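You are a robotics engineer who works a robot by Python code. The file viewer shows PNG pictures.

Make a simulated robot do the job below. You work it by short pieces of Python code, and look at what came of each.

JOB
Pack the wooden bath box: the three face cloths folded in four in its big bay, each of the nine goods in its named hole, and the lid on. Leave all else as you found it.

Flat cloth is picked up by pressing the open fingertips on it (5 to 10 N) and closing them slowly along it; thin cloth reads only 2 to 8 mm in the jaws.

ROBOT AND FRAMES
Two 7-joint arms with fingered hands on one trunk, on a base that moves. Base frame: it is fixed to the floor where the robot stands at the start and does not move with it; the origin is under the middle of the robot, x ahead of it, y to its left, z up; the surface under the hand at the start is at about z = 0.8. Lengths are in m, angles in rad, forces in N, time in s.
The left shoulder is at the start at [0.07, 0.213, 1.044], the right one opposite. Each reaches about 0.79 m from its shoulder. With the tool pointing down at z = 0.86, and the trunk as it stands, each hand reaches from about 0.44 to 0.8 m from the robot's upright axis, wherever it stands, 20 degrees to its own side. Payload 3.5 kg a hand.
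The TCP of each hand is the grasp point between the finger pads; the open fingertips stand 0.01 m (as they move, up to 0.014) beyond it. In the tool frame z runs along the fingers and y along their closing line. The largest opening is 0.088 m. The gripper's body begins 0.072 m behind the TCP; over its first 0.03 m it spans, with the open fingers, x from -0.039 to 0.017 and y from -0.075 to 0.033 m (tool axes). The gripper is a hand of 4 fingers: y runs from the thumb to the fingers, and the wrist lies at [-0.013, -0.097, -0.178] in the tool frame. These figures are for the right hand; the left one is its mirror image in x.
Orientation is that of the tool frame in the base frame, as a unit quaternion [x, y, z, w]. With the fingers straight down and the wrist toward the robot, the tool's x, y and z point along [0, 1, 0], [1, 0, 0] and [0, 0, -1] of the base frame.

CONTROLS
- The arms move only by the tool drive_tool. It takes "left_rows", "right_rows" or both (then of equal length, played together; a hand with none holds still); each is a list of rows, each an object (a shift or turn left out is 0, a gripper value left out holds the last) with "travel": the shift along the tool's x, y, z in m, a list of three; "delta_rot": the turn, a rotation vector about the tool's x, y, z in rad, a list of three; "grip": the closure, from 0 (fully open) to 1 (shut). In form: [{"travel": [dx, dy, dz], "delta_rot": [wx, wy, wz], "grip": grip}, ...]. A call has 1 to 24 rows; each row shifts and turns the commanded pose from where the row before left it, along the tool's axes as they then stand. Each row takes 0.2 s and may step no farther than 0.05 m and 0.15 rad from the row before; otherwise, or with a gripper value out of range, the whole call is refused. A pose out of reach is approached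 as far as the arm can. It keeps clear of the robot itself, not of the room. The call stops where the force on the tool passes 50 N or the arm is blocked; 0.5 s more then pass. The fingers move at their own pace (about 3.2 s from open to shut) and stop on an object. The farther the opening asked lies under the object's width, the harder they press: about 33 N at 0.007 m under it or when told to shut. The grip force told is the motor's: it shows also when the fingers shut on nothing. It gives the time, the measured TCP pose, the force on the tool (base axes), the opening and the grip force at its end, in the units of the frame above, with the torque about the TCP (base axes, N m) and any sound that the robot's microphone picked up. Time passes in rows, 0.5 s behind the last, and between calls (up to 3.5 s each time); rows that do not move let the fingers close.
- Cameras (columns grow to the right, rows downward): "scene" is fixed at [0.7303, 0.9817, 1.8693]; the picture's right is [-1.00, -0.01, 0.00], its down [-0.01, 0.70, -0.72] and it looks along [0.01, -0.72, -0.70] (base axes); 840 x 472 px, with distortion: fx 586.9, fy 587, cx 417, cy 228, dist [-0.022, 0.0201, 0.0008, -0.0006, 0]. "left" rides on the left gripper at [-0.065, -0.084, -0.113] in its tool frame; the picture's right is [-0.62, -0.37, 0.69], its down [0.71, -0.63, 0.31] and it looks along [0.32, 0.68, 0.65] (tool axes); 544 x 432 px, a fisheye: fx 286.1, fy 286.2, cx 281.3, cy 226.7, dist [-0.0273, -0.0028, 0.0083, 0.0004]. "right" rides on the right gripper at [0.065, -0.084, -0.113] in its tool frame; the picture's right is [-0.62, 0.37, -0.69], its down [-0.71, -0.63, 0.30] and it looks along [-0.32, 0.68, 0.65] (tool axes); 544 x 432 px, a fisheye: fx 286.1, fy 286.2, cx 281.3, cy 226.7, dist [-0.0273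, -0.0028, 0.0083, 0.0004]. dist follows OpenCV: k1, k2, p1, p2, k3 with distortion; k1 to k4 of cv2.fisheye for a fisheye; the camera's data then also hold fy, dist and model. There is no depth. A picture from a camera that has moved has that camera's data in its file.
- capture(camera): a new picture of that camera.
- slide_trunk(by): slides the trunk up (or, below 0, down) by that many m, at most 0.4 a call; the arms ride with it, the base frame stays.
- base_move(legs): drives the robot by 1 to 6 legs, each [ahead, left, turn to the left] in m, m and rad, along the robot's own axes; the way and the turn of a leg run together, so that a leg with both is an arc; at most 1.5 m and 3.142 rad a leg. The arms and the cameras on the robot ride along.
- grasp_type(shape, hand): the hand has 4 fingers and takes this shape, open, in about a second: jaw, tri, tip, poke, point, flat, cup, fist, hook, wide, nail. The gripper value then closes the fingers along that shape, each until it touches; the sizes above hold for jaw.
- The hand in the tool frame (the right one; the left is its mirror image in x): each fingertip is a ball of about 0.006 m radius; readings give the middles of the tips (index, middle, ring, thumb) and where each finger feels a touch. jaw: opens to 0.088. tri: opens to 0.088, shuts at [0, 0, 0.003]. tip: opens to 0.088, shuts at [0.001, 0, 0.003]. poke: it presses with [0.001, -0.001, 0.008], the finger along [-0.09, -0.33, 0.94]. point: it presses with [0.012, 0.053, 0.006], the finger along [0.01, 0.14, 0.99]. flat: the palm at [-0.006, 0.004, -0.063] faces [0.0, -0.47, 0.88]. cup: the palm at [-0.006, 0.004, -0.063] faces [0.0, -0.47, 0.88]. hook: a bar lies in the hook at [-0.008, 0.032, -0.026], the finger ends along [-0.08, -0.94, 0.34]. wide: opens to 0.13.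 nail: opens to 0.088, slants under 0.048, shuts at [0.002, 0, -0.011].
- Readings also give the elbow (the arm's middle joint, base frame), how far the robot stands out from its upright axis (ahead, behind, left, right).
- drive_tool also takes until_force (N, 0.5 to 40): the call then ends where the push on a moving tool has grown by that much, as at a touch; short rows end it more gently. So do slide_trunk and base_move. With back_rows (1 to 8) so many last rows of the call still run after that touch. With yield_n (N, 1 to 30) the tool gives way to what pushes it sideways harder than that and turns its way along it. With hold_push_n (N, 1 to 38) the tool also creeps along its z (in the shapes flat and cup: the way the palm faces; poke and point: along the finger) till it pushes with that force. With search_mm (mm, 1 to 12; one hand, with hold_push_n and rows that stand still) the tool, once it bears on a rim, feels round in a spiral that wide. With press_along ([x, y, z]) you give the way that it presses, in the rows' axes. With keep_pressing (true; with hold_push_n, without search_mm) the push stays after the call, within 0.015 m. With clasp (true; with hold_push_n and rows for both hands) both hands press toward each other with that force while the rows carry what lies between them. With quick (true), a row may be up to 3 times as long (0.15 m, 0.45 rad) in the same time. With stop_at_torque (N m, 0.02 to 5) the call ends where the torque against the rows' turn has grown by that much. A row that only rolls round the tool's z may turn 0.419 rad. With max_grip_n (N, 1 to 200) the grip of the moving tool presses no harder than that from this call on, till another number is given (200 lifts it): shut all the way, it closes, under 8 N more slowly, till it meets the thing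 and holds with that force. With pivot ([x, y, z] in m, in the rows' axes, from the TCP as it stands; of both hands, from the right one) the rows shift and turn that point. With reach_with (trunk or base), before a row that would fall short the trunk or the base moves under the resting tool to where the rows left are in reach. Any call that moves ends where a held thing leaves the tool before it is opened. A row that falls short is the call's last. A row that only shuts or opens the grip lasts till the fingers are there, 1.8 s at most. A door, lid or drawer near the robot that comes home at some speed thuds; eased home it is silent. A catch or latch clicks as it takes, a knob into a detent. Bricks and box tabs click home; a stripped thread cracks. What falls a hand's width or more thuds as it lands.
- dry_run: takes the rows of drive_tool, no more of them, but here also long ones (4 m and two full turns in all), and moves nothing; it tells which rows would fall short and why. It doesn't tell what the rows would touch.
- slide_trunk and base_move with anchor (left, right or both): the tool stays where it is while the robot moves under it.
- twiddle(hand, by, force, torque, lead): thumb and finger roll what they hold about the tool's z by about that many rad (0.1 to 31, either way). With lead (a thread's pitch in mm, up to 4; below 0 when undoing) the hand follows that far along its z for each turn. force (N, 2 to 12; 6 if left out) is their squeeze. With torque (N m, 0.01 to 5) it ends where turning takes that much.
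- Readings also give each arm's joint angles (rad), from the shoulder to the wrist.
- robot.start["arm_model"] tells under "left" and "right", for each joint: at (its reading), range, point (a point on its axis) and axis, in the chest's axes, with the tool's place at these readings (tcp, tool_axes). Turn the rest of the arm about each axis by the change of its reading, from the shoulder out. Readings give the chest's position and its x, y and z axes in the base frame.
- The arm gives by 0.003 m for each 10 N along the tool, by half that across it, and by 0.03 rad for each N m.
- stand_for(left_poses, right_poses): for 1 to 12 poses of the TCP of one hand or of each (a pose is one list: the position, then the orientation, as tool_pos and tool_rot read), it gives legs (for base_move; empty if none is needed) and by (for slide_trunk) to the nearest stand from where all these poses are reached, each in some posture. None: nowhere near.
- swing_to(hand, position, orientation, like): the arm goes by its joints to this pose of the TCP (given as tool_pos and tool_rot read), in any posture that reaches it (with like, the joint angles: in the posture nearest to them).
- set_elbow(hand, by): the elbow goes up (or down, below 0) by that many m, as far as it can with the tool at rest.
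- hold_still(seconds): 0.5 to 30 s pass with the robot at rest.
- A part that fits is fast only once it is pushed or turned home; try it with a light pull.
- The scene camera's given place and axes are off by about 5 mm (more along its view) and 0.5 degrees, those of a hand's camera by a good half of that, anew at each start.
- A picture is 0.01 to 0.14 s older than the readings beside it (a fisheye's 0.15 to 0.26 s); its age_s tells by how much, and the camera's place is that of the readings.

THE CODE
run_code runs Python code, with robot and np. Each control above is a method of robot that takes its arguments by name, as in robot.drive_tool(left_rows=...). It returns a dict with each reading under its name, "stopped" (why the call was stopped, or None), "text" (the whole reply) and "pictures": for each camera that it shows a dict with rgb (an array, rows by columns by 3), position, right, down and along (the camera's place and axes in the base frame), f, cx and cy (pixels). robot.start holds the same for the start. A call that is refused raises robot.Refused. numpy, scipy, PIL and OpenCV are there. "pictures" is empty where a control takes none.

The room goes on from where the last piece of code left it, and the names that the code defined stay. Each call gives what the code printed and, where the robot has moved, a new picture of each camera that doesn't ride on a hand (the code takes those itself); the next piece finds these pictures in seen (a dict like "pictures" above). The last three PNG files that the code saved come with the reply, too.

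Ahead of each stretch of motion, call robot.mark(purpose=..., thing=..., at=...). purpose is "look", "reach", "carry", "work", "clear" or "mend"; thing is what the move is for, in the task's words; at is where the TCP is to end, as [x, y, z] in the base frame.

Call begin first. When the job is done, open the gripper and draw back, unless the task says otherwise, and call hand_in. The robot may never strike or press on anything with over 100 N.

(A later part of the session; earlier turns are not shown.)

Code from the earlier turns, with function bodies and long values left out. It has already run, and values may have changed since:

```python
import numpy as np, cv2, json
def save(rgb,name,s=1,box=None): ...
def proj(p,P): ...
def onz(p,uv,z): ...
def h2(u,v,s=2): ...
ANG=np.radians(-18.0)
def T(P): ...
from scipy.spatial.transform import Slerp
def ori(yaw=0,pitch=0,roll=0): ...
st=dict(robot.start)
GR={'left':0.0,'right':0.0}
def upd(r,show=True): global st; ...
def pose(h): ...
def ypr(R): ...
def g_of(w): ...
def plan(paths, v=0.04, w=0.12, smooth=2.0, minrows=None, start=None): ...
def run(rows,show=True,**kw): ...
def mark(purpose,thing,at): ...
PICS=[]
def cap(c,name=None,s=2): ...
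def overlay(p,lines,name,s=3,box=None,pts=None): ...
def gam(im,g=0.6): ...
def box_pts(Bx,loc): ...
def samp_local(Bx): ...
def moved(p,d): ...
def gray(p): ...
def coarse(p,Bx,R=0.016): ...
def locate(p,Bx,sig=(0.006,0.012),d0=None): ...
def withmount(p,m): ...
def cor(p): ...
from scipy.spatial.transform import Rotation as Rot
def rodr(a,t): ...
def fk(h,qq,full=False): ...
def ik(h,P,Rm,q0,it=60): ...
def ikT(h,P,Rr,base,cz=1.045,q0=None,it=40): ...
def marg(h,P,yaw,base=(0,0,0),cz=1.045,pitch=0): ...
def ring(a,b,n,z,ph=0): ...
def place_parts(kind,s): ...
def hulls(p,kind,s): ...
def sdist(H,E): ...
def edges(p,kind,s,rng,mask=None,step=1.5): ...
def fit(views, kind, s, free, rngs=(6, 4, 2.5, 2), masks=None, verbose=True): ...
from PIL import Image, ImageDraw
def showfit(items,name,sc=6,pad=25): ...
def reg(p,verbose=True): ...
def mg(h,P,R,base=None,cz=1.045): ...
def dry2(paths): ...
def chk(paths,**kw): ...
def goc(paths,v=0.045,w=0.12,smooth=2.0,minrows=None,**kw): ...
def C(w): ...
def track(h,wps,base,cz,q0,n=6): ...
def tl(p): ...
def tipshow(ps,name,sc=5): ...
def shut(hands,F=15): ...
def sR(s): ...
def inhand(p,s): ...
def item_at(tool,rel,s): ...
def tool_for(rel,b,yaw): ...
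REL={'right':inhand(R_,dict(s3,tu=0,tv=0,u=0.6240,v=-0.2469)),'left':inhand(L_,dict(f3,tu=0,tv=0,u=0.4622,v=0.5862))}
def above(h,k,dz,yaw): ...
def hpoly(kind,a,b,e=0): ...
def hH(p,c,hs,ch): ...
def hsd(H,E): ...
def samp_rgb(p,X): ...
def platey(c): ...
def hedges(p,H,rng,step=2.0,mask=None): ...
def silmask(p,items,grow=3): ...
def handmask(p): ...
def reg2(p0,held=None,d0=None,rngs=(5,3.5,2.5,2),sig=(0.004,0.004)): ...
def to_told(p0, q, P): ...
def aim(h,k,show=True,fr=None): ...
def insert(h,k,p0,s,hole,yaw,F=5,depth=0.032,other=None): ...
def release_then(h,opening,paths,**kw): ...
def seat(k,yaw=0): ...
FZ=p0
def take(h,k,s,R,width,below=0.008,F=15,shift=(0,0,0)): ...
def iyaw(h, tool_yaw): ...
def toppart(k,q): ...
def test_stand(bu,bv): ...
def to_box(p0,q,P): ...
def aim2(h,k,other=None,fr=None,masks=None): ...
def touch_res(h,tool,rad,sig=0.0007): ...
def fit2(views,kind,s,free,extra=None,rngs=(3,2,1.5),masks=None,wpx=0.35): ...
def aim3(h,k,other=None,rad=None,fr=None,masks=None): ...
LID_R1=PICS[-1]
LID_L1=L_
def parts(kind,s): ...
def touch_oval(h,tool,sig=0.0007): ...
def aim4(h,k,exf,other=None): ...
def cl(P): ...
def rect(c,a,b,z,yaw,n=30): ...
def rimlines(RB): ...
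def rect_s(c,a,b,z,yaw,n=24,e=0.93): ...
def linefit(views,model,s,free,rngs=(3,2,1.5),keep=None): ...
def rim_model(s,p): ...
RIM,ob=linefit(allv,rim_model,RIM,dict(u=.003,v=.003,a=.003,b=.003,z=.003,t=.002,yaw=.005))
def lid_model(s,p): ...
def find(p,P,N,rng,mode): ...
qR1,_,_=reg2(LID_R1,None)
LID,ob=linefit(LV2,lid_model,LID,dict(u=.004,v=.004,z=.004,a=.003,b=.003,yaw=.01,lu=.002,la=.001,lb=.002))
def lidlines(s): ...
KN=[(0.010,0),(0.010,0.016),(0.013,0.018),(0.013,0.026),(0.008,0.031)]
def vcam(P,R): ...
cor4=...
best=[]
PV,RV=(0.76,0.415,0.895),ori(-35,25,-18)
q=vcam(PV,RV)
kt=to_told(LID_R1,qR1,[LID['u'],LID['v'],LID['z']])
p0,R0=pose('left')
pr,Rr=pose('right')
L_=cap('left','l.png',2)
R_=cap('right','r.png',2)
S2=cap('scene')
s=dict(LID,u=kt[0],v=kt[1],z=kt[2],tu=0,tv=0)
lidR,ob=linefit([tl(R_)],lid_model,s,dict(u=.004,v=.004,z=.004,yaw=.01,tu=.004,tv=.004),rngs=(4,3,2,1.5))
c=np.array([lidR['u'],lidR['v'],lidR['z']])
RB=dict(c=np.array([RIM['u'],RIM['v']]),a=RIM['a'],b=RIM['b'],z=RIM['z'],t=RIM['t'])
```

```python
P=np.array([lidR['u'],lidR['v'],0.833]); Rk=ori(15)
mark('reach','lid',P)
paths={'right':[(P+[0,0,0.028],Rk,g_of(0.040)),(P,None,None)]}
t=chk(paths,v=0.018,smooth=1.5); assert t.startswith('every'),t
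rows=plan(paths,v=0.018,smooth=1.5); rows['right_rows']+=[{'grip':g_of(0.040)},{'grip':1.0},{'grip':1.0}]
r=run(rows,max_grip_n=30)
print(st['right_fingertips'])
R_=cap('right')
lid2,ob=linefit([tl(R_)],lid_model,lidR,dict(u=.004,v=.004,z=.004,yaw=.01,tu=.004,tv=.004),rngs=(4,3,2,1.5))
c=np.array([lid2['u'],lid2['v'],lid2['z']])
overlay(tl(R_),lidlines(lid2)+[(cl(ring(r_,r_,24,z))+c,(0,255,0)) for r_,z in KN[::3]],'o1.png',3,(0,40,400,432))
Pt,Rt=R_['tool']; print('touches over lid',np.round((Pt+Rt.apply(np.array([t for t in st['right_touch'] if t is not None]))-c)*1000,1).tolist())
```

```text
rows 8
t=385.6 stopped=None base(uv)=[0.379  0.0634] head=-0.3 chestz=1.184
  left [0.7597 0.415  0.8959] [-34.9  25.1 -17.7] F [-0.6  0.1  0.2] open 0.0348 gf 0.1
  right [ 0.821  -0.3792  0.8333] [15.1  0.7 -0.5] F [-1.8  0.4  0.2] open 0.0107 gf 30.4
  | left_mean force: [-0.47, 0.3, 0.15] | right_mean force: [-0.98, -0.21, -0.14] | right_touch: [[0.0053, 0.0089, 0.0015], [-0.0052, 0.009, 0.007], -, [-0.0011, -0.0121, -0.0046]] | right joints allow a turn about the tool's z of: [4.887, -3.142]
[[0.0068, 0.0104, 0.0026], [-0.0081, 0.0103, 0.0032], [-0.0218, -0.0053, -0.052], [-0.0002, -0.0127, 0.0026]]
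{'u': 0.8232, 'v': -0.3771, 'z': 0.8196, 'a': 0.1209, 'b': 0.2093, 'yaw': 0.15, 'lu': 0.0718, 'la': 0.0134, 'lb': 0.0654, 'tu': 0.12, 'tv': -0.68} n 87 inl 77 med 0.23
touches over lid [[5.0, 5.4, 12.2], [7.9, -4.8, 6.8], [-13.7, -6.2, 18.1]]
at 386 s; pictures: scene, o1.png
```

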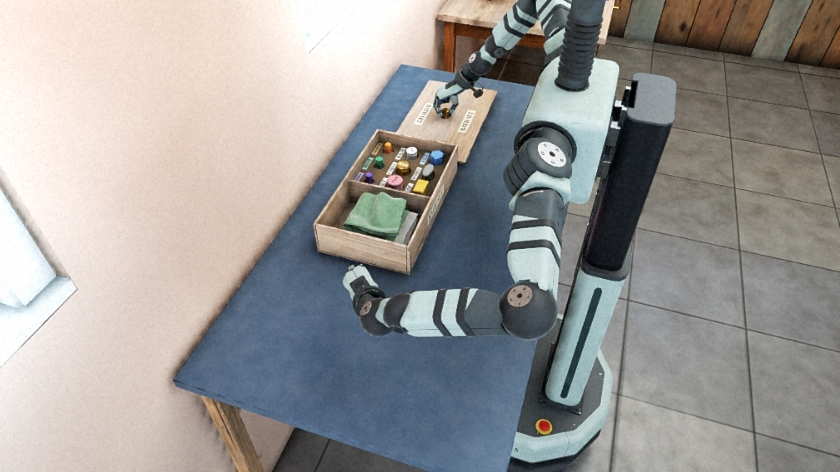

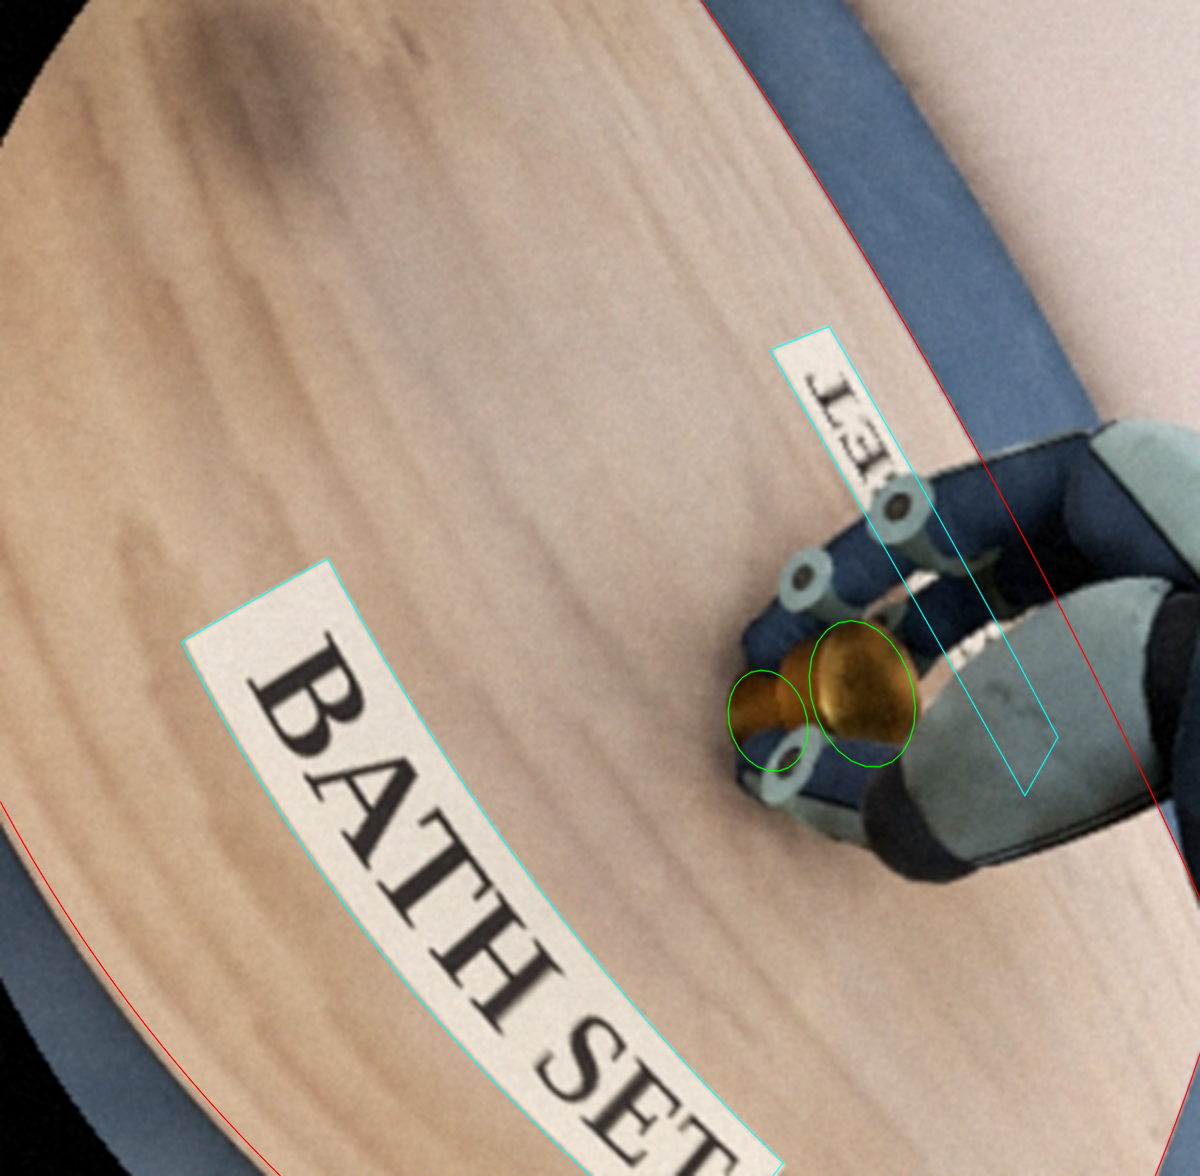

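```python
REL['right']=inhand(R_,lid2); LIDREF=lid2
p0,R0=pose('right')
mark('carry','lid',(0.835,0.067,0.92))
goc({'right':[(p0+[0,0,0.028],None,1.0)]},v=0.009,smooth=1.5)
def lid_in_hand(show=True):
    p=cap('right'); s0=item_at(p['tool'],REL['right'],LID)
    s,ob=linefit([tl(p)],lid_model,s0,dict(u=.004,v=.004,z=.004,yaw=.03,tu=.04,tv=.04),rngs=(8,6,4,3,2,1.5))
    if show: overlay(tl(p),lidlines(s),'o1.png',2)
    return p,s
R_,lid3=lid_in_hand()
```

```text
rows 5
t=387.1 stopped=stopped in row 5 (right hand): the held thing left the tool; the commanded pose is now the measured one base(uv)=[0.379  0.0634] head=-0.3 chestz=1.185
  left [0.7599 0.4144 0.896 ] [-34.9  25.1 -17.7] F [-0.5  0.3  0.1] open 0.0348 gf 0.0
  right [ 0.8211 -0.3797  0.8614] [15.1  0.1 -0.1] F [-0.6 -0.5 -0.2] open 0.0026 gf 0.0
  | right joints allow a turn about the tool's z of: [4.712, -3.316] | stopped in row 5 (right hand): the held thing left the tool; the commanded pose is now the measured one
{'u': 0.8255, 'v': -0.3771, 'z': 0.8446, 'a': 0.1209, 'b': 0.2093, 'yaw': 0.79, 'lu': 0.0718, 'la': 0.0134, 'lb': 0.0654, 'tu': 0.6, 'tv': -0.93} n 9 inl 8 med 0.28
at 387 s; pictures: scene, o1.png
```

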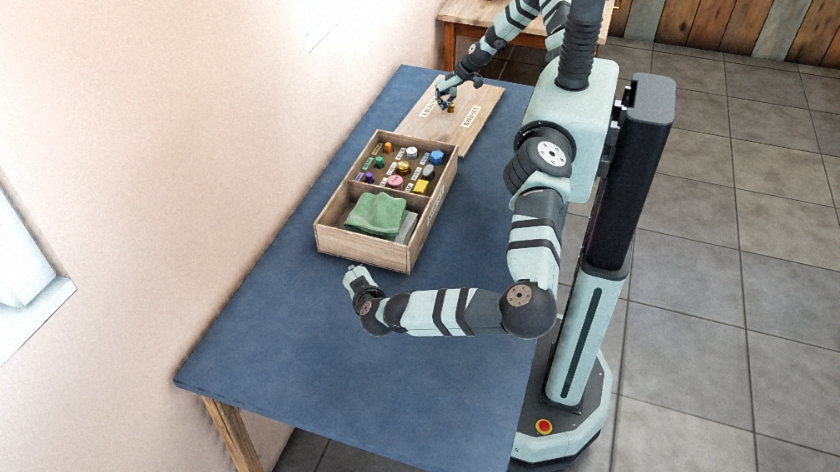

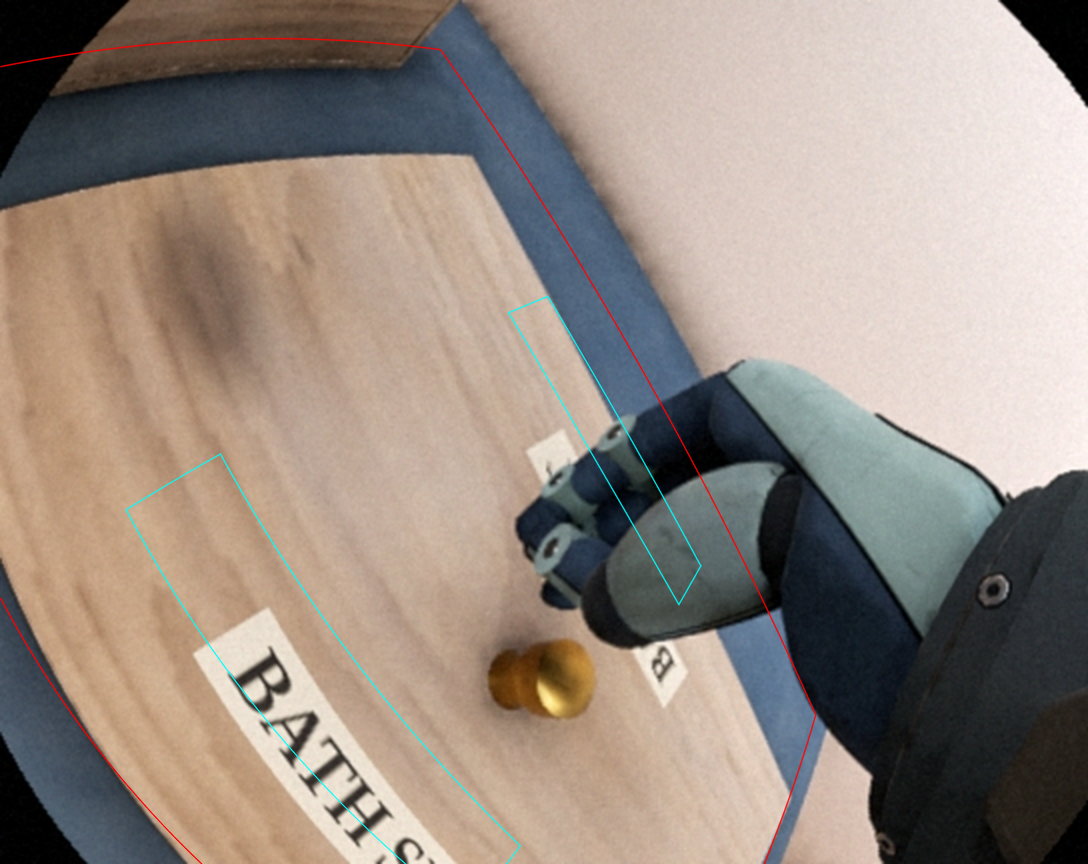

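```python
R_=cap('right')
c=onz(tl(R_),h2(511,680),0.819); print(c)
a_=onz(tl(R_),h2(472,156),0.819); b_=onz(tl(R_),h2(30,203),0.819); print(a_,b_)
yaw0=np.arctan2(a_[1]-b_[1],a_[0]-b_[0]); print(np.degrees(yaw0))
lid4,ob=linefit([tl(R_)],lid_model,dict(LID,u=c[0],v=c[1],z=0.819,yaw=yaw0,tu=0,tv=-0.01),dict(u=.004,v=.004,z=.004,yaw=.03,tu=.006,tv=.006),rngs=(8,6,4,3,2,1.5))
c=np.array([lid4['u'],lid4['v'],lid4['z']])
overlay(tl(R_),lidlines(lid4),'o1.png',2)
pp=[p for p in PICS if p['cam']=='right' and np.linalg.norm(p['tool'][0]-[0.6187,-0.2463,0.8904])<0.003][-1]
tiles=[]
for p,uv in ((R_,(270,340)),(pp,(301,132)),(LID_L1,(517,55)),(FZ,(508,104))):
    im=Image.fromarray(gam(p['rgb'])).crop((uv[0]-30,uv[1]-30,uv[0]+30,uv[1]+30)).resize((480,480),Image.BICUBIC); tiles.append(np.array(im))
Image.fromarray(np.hstack(tiles)).save('o2.png')
print(st['right_fingertips'])
```

```text
[ 0.8163 -0.418   0.819 ]
[ 0.9561 -0.2196  0.819 ] [ 0.7474 -0.2034  0.819 ]
-4.420580970608392
{'u': 0.8177, 'v': -0.4194, 'z': 0.8174, 'a': 0.1209, 'b': 0.2093, 'yaw': -4.25, 'lu': 0.0718, 'la': 0.0134, 'lb': 0.0654, 'tu': -0.04, 'tv': -0.83} n 103 inl 92 med 0.15
[[0.0075, 0.008, 0.0039], [-0.0085, -0.0038, -0.0016], [-0.0207, -0.0055, -0.0523], [0.0021, 0.0011, -0.0011]]
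at 387 s; pictures: o1.png, o2.png
```

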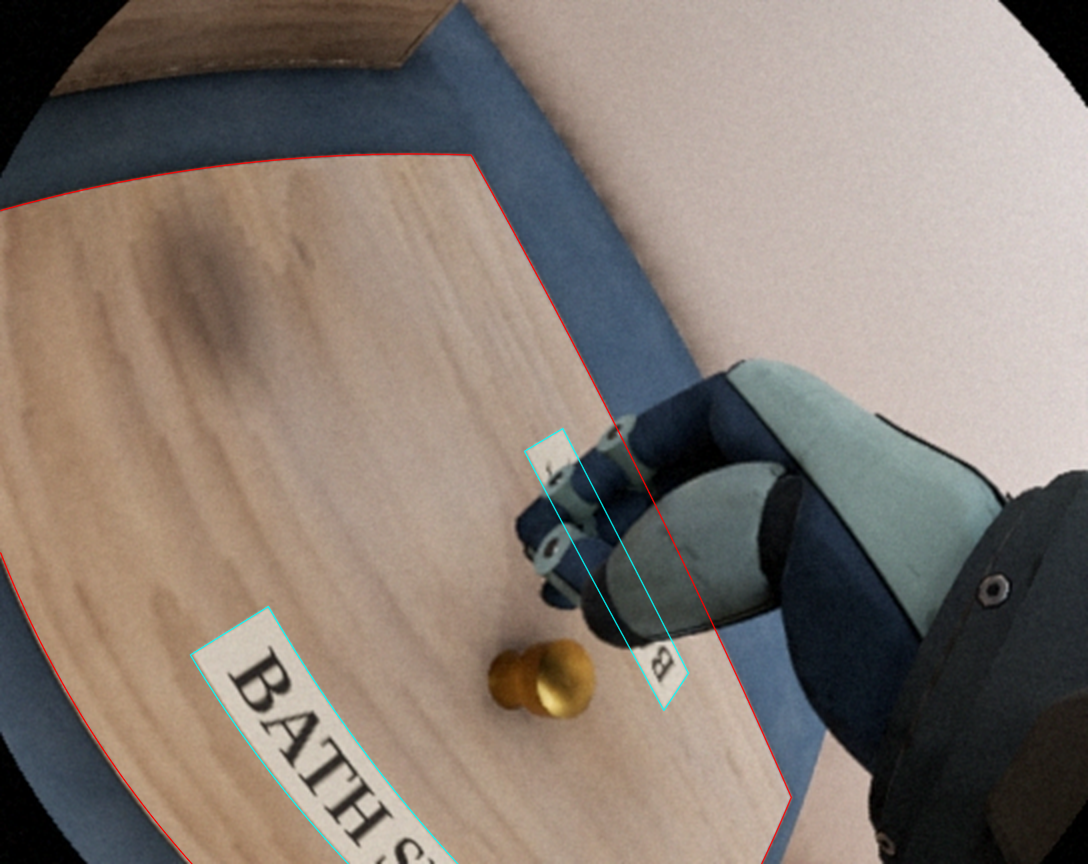

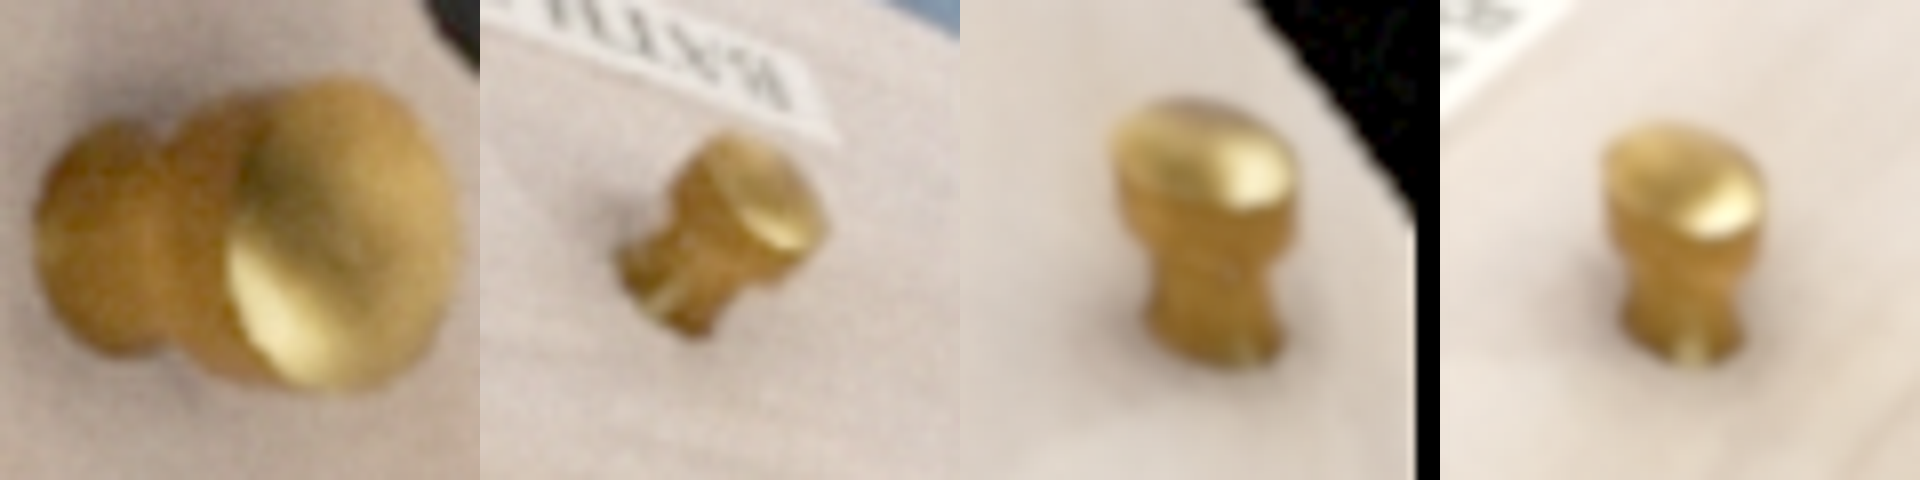

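```python
P=np.array([lid4['u']+0.0003,lid4['v']+0.0005,0.844]); Rk=ori(11)
p0,R0=pose('right')
mark('mend','lid',P)
GR['right']=g_of(0.003)
goc({'right':[(p0+[0,-0.01,0.008],None,g_of(0.03)),(P+[0,0,0.022],Rk,g_of(0.042)),(P+[0,0,0.019],None,None),(P,None,None)]},v=0.012,smooth=1.5,minrows=[3,3,2,2],max_grip_n=16)
R_=cap('right')
print(st['right_fingertips'])
lid5,ob=linefit([tl(R_)],lid_model,lid4,dict(u=.004,v=.004,z=.004,yaw=.01,tu=.004,tv=.004),rngs=(4,3,2,1.5))
c=np.array([lid5['u'],lid5['v'],lid5['z']])
KN=[(0.010,0),(0.008,0.012),(0.012,0.017),(0.013,0.026)]
Pt,Rt=R_['tool']; W=Pt+Rt.apply(np.array(st['right_fingertips'])[[0,1,3]]); print('tips rel. knob foot',np.round((W-c)*1000,1).tolist())
overlay(tl(R_),[(cl(ring(r_,r_,24,z))+c,(0,255,0)) for r_,z in KN],'o1.png',7,(200,210,330,350))
```

```text
rows 12
t=390.0 stopped=None base(uv)=[0.379  0.0634] head=-0.3 chestz=1.185
  left [0.7599 0.4145 0.8962] [-35.   25.  -17.6] F [-0.6  0.3  0. ] open 0.0348 gf 0.0
  right [ 0.8178 -0.4189  0.844 ] [11.  -0.1  0.1] F [-0.6 -0.5 -0.1] open 0.0414 gf 0.1
  | right joints allow a turn about the tool's z of: [2.793, -3.316]
[[0.0069, 0.0271, 0.0024], [-0.0077, 0.0273, 0.0025], [-0.0204, -0.0061, -0.045], [-0.0007, -0.0269, 0.0018]]
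{'u': 0.8187, 'v': -0.4189, 'z': 0.8174, 'a': 0.1209, 'b': 0.2093, 'yaw': -4.25, 'lu': 0.0718, 'la': 0.0134, 'lb': 0.0654, 'tu': -0.2, 'tv': -0.78} n 98 inl 91 med 0.06
tips rel. knob foot [[24.3, 12.0, 24.2], [27.3, -2.3, 24.1], [-27.2, -5.8, 24.9]]
at 390 s; pictures: scene, o1.png
```

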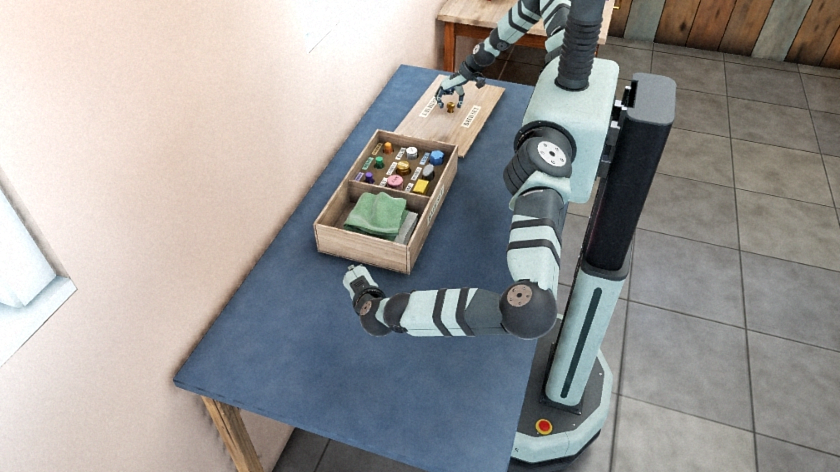

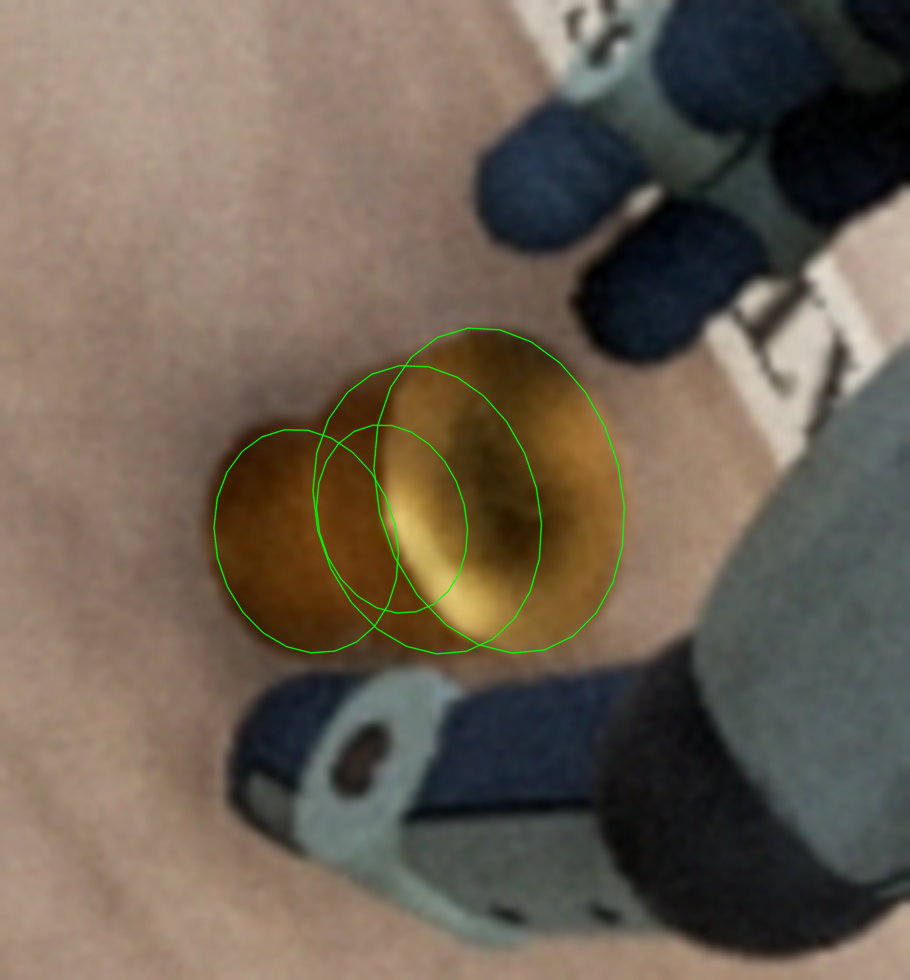

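```python
p0,R0=pose('right')
rows=[{'travel':[0,0,0.0015],'grip':g_of(0.038)},{'travel':[0,0,0.0015],'grip':g_of(0.036)},{'grip':g_of(0.036)},{'grip':1.0},{'grip':1.0}]
t0=np.array(st['right_ft_torque'])
r=run({'right_rows':rows},max_grip_n=16)
print(st['right_fingertips'],'torque change',np.array(st['right_ft_torque'])-t0)
R_=cap('right')
lid6,ob=linefit([tl(R_)],lid_model,lid5,dict(u=.004,v=.004,z=.004,yaw=.01,tu=.004,tv=.004),rngs=(4,3,2,1.5))
c=np.array([lid6['u'],lid6['v'],lid6['z']])
Pt,Rt=R_['tool']; print('touches over lid',np.round((Pt+Rt.apply(np.array([t for t in st['right_touch'] if t is not None]))-c)*1000,1).tolist())
overlay(tl(R_),[(cl(ring(r_,r_,24,z))+c,(0,255,0)) for r_,z in KN],'o1.png',7,(200,210,330,350))
```

```text
rows 5
t=392.5 stopped=None base(uv)=[0.379  0.0634] head=-0.3 chestz=1.185
  left [0.7599 0.4145 0.8961] [-34.9  25.1 -17.7] F [-0.6  0.3  0.2] open 0.0348 gf 0.0
  right [ 0.8175 -0.4188  0.8404] [11.  -0.1  0.1] F [ 0.2 -0.5 -0.3] open 0.0192 gf 11.6
  | left_mean force: [-0.35, 0.5, 0.14] | right_mean force: [-0.2, -0.31, -0.16] | right_touch: [[0.0058, 0.0075, 0.0028], [-0.005, 0.0099, 0.0031], -, [-0.0005, -0.0147, 0.0023]] | right joints allow a turn about the tool's z of: [2.793, -3.316]
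[[0.0078, 0.0108, 0.0027], [-0.0071, 0.0129, 0.0031], [-0.0206, -0.0057, -0.0516], [0.0004, -0.0194, 0.0022]] torque change [ 0.   -0.02 -0.02]
{'u': 0.8172, 'v': -0.4194, 'z': 0.818, 'a': 0.1209, 'b': 0.2093, 'yaw': -4.31, 'lu': 0.0718, 'la': 0.0134, 'lb': 0.0654, 'tu': -0.28, 'tv': -0.76} n 94 inl 90 med 0.09
touches over lid [[6.6, 7.7, 19.6], [11.0, -2.4, 19.3], [-14.0, -2.7, 20.1]]
at 392 s; pictures: scene, o1.png
```

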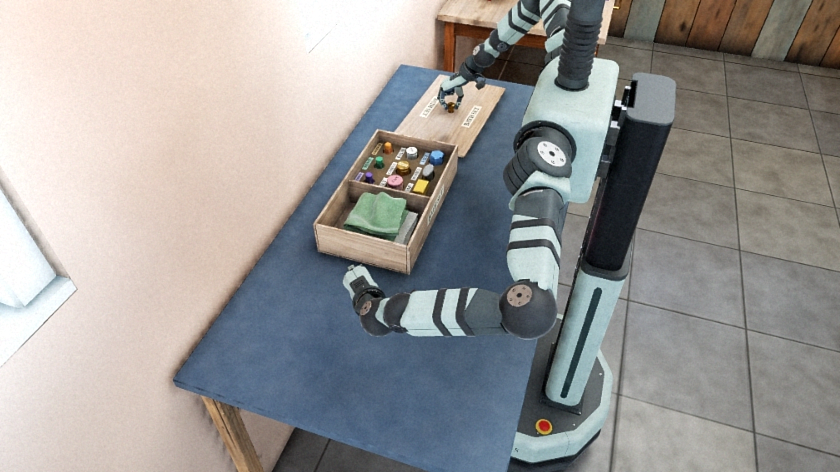

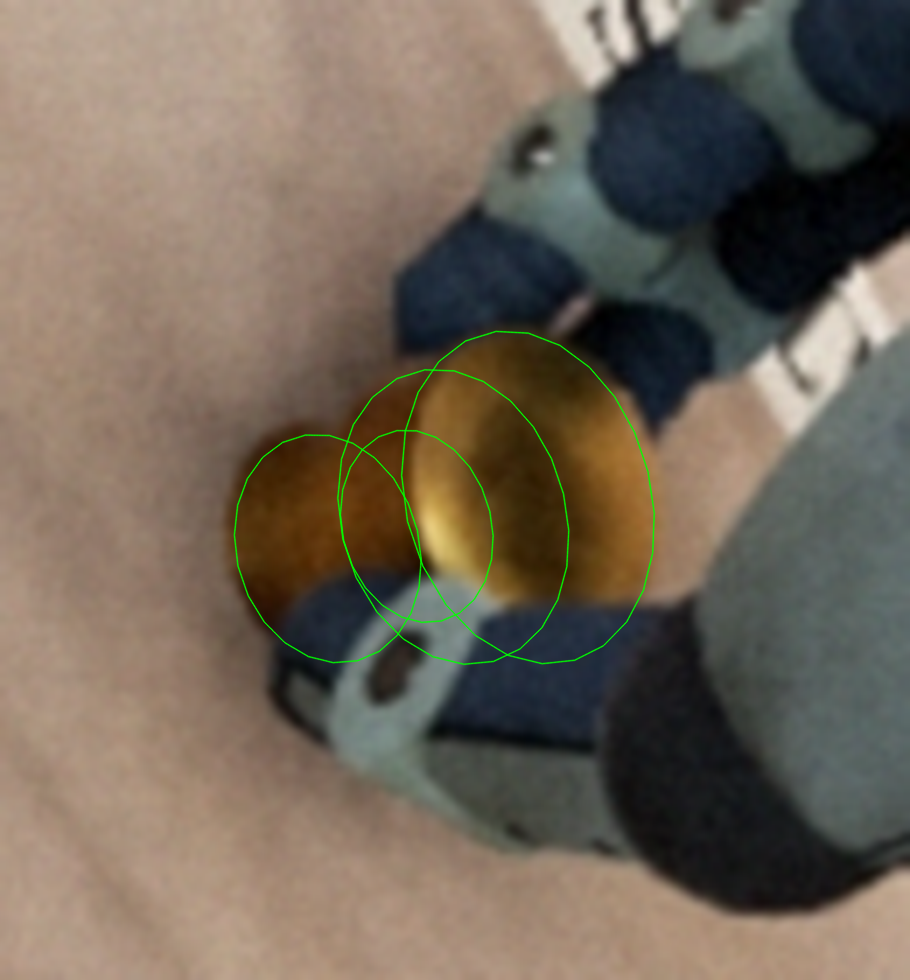

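```python
REL['right']=inhand(R_,lid6); LIDREF=lid6
p0,R0=pose('right')
mark('carry','lid',(0.835,0.067,0.928))
goc({'right':[(p0+[0,0,0.012],None,1.0)]},v=0.004,smooth=1.5)
print(st['right_fingertips'],st['right_ft_torque'])
R_,lid7=lid_in_hand()
print('expected',{k:round(float(v),4) for k,v in item_at(R_['tool'],REL['right'],{}).items()})
```

```text
rows 5
t=393.9 stopped=None base(uv)=[0.379  0.0634] head=-0.3 chestz=1.185
  left [0.76   0.4142 0.8962] [-35.   25.  -17.6] F [-0.5  0.4  0.1] open 0.0348 gf 0.0
  right [ 0.8175 -0.4194  0.8529] [11.  -0.1  0.1] F [-0.5 -0.5 -4.1] open 0.0163 gf 16.1
  | right_touch: [[0.0041, 0.007, 0.0036], [-0.0075, 0.0097, 0.003], -, [-0.0011, -0.015, 0.0023]] | right joints allow a turn about the tool's z of: [2.793, -3.142]
[[0.0079, 0.0106, 0.0028], [-0.0091, 0.0137, 0.0033], [-0.0205, -0.0044, -0.0544], [-0.0012, -0.0192, 0.0025]] [0.04, -0.14, 0.0]
{'u': 0.8169, 'v': -0.4211, 'z': 0.8292, 'a': 0.1209, 'b': 0.2093, 'yaw': -3.84, 'lu': 0.0718, 'la': 0.0134, 'lb': 0.0654, 'tu': 0.89, 'tv': -1.34} n 89 inl 85 med 0.12
expected {'u': 0.8172, 'v': -0.42, 'z': 0.8305, 'tu': -0.0049, 'tv': -0.0133, 'yaw': -0.0752}
at 394 s; pictures: scene, o1.png
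```

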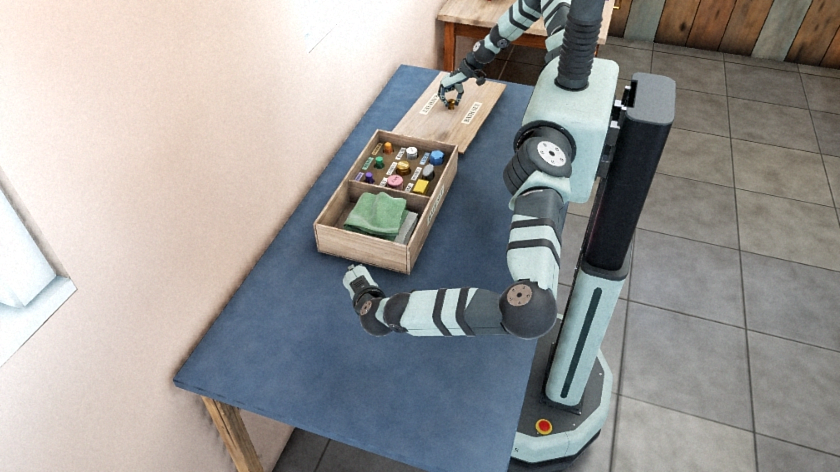

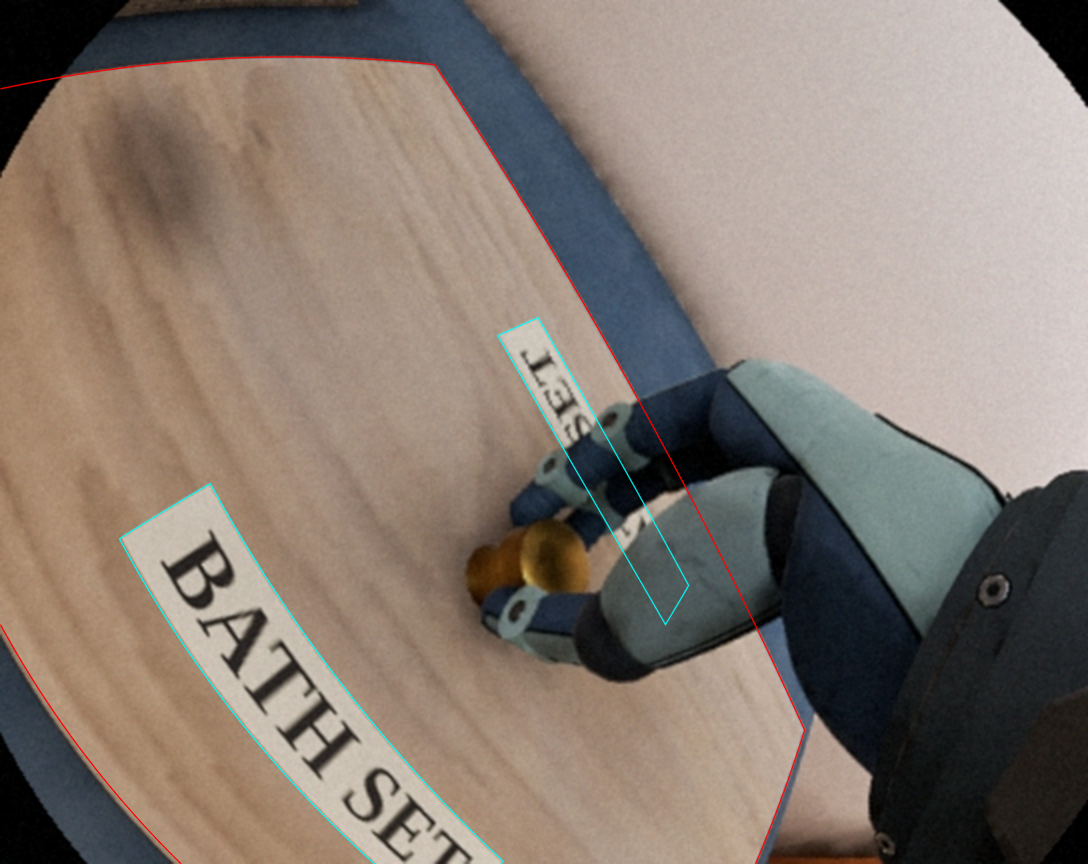

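```python
REL['right']=inhand(R_,lid7)
r=robot.hold_still(seconds=2); upd(r)
print(st['right_fingertips'],st['right_ft_torque'])
R_,lid8=lid_in_hand(False)
```

```text
t=395.9 stopped=None base(uv)=[0.379  0.0634] head=-0.3 chestz=1.185
  left [0.76   0.4142 0.8962] [-35.   25.  -17.6] F [-0.4  0.3  0.1] open 0.0348 gf 0.1
  right [ 0.8176 -0.4196  0.8528] [11.  -0.1  0.1] F [-0.5 -0.5 -3.9] open 0.0163 gf 15.4
  | left_mean force: [-0.34, 0.51, 0.12] | right_mean force: [-0.66, -0.32, -3.92] | right_touch: [[0.006, 0.0071, 0.003], [-0.0063, 0.0102, 0.0028], -, [0.0002, -0.0155, 0.0023]]
[[0.0079, 0.0106, 0.0028], [-0.0068, 0.0134, 0.0031], [-0.0205, -0.0044, -0.0544], [-0.0003, -0.0189, 0.0018]] [0.03, -0.13, 0.0]
{'u': 0.8167, 'v': -0.4206, 'z': 0.8291, 'a': 0.1209, 'b': 0.2093, 'yaw': -4.93, 'lu': 0.0718, 'la': 0.0134, 'lb': 0.0654, 'tu': 0.71, 'tv': -1.51} n 90 inl 87 med 0.1
at 396 s; pictures: scene
```

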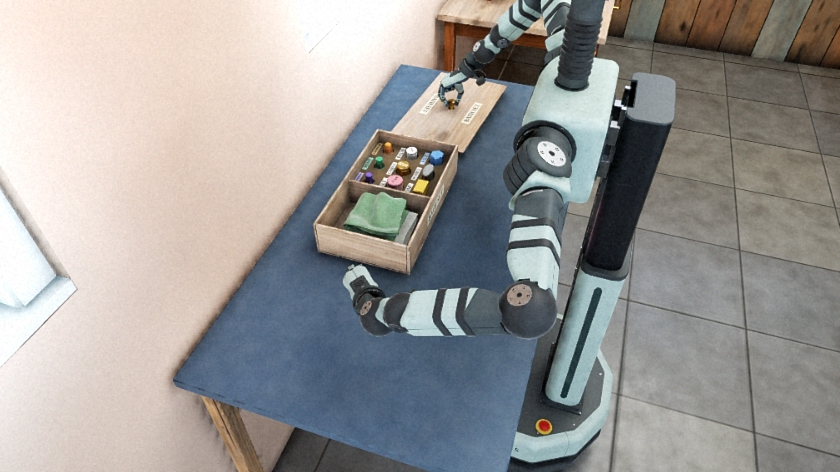

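```python
REL['right']=inhand(R_,lid8)
def lid_tool(rel,c,yaw,tu,tv):
    Rl=sR(dict(yaw=np.radians(yaw),tu=np.radians(tu),tv=np.radians(tv))); R=Rl*rel[1].inv(); return np.array(c,float)-R.apply(rel[0]),R
pT,RT=lid_tool(REL['right'],(0.8349,0.0674,0.932),0.0,-0.2,-0.5); print(pT,ypr(RT))
p0,R0=pose('right')
mark('carry','lid',pT)
Rh=Slerp([0,1],Rot.concatenate([R0,RT]))(0.5)
goc({'right':[((p0[0]+0.002,p0[1]+0.003,0.968),Rh,1.0),((pT[0],pT[1]-0.03,0.968),RT,None),(pT,RT,None)]},v=[0.022,0.028,0.015],smooth=4)
R_,lid9=lid_in_hand(False)
L_=cap('left'); save(L_['rgb'],'l.png',5,(255,10,505,245))
print(st['right_fingertips'])
```

```text
[0.8353 0.0688 0.9557] [16.   0.7 -1.1]
Traceback (most recent call last):
  File "code153", line 5, in <module>
    p0,R0=pose('right')
          ~~~~^^^^^^^^^
  File "code4", line 13, in pose
    def pose(h): return T(st[h+'_tool_pos']),Rot.from_matrix(RT.T)*Rot.from_quat(st[h+'_tool_rot'])
                        ~^^^^^^^^^^^^^^^^^^^
  File "code3", line 5, in T
    def T(P): return np.asarray(P,float)@RT
                     ~~~~~~~~~~~~~~~~~~~^~~
ValueError: matmul: Input operand 1 does not have enough dimensions (has 0, gufunc core with signature (n?,k),(k,m?)->(n?,m?) requires 1)
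at 396 s; pictures: none, as the robot has not moved
```

```python
RLID=RT
RT=Rot.from_euler('z',ANG).as_matrix()
p0,R0=pose('right'); print(p0,ypr(R0),np.degrees(ANG)); assert np.linalg.norm(p0-[0.8176,-0.4196,0.8528])<0.001
mark('carry','lid',pT)
Rh=Slerp([0,1],Rot.concatenate([R0,RLID]))(0.5)
goc({'right':[((p0[0]+0.002,p0[1]+0.003,0.968),Rh,1.0),((pT[0],pT[1]-0.03,0.968),RLID,None),(pT,RLID,None)]},v=[0.022,0.028,0.015],smooth=4)
R_,lid9=lid_in_hand(False)
L_=cap('left'); save(L_['rgb'],'l.png',5,(255,10,505,245))
print(st['right_fingertips'])
```

```text
[ 0.8176 -0.4196  0.8528] [11.  -0.1  0.1] -18.0
rows 28
t=403.3 stopped=None base(uv)=[0.379  0.0634] head=-0.3 chestz=1.185
  left [0.7601 0.4155 0.8955] [-34.9  25.1 -17.7] F [-0.4  0.4  0. ] open 0.0348 gf 0.0
  right [0.8352 0.07   0.955 ] [15.9  0.6 -1.4] F [-0.6 -0.8 -3.9] open 0.0163 gf 15.9
  | right_touch: [[0.0051, 0.0072, 0.0038], [-0.0066, 0.0094, 0.0025], -, [-0.0002, -0.0151, 0.0016]] | right joints allow a turn about the tool's z of: [0.175, -3.665]
{'u': 0.8352, 'v': 0.0681, 'z': 0.9305, 'a': 0.1209, 'b': 0.2093, 'yaw': -4.08, 'lu': 0.0718, 'la': 0.0134, 'lb': 0.0654, 'tu': -0.54, 'tv': -0.09} n 68 inl 67 med 0.21
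[[0.0083, 0.0097, 0.0031], [-0.0068, 0.0134, 0.0031], [-0.0205, -0.0044, -0.0544], [0.0009, -0.0189, 0.0023]]
at 403 s; pictures: scene, l.png
```

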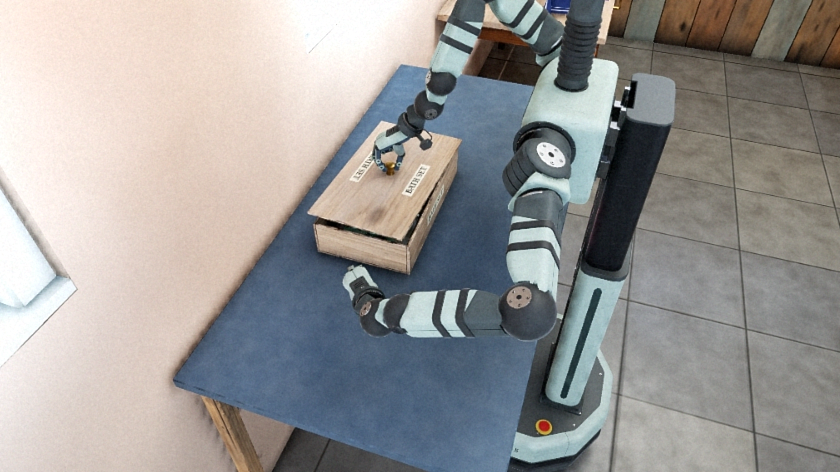

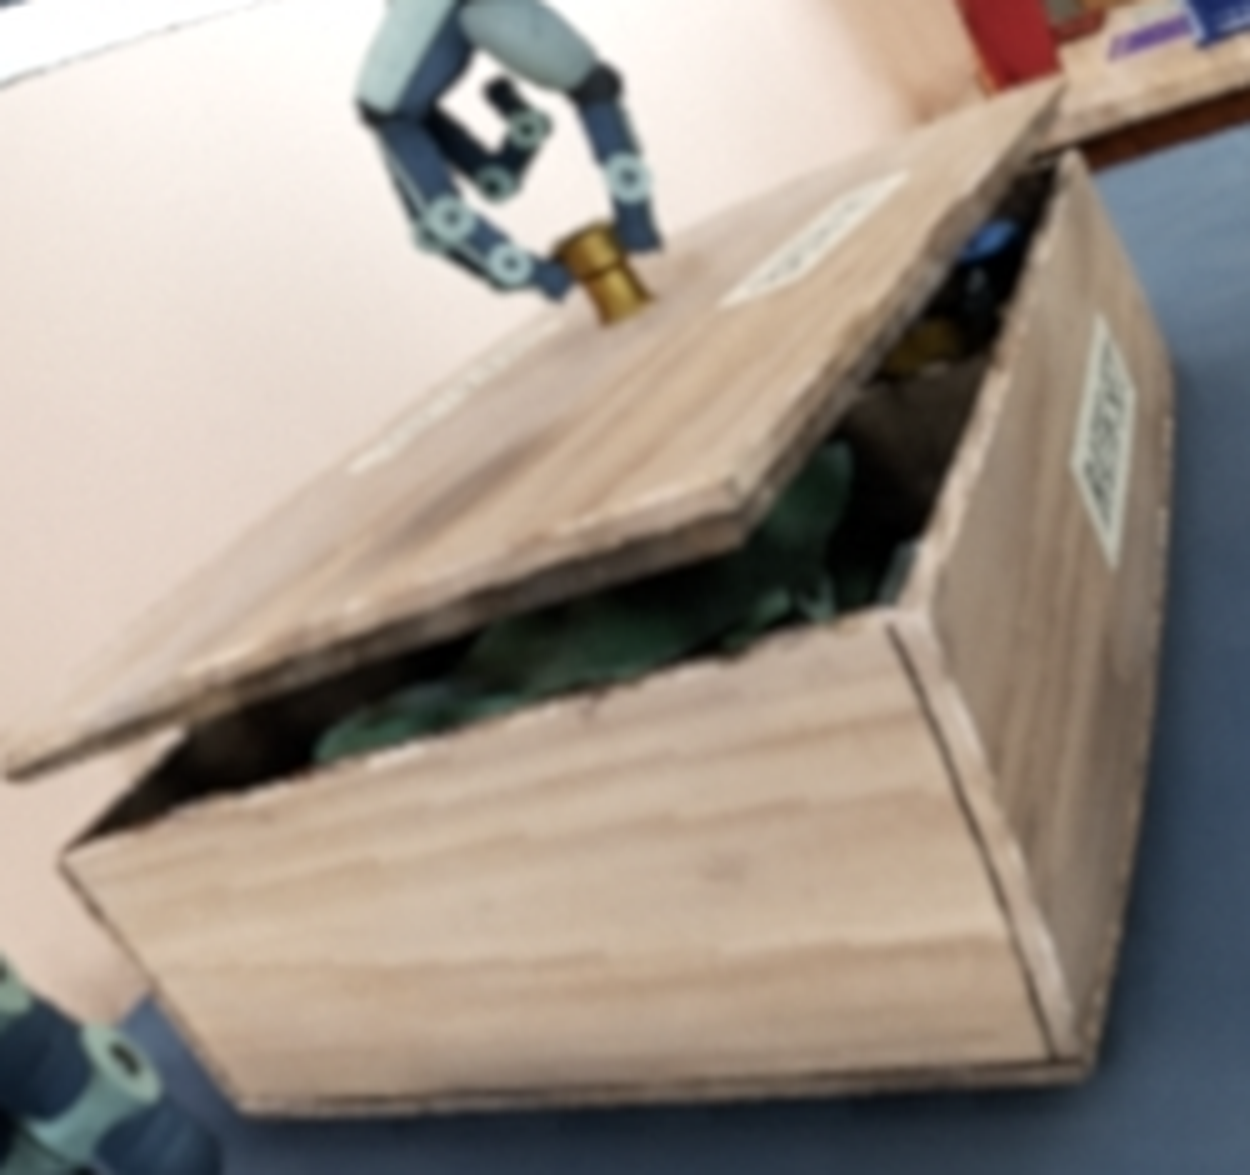

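```python
REL['right']=inhand(R_,lid9)
for i in range(2):
    r=robot.capture(camera='right'); print('t',r.get('t'),r['pictures']['right'].get('age_s'))
    R_,l_=lid_in_hand(False)
overlay(tl(R_),lidlines(l_),'o1.png',2)
```

```text
t None 0.2
{'u': 0.8352, 'v': 0.0681, 'z': 0.9305, 'a': 0.1209, 'b': 0.2093, 'yaw': -4.08, 'lu': 0.0718, 'la': 0.0134, 'lb': 0.0654, 'tu': -0.55, 'tv': -0.08} n 70 inl 67 med 0.22
t None 0.2
{'u': 0.8351, 'v': 0.068, 'z': 0.9308, 'a': 0.1209, 'b': 0.2093, 'yaw': -4.07, 'lu': 0.0718, 'la': 0.0134, 'lb': 0.0654, 'tu': -0.51, 'tv': -0.01} n 69 inl 69 med 0.19
at 403 s; pictures: o1.png
```

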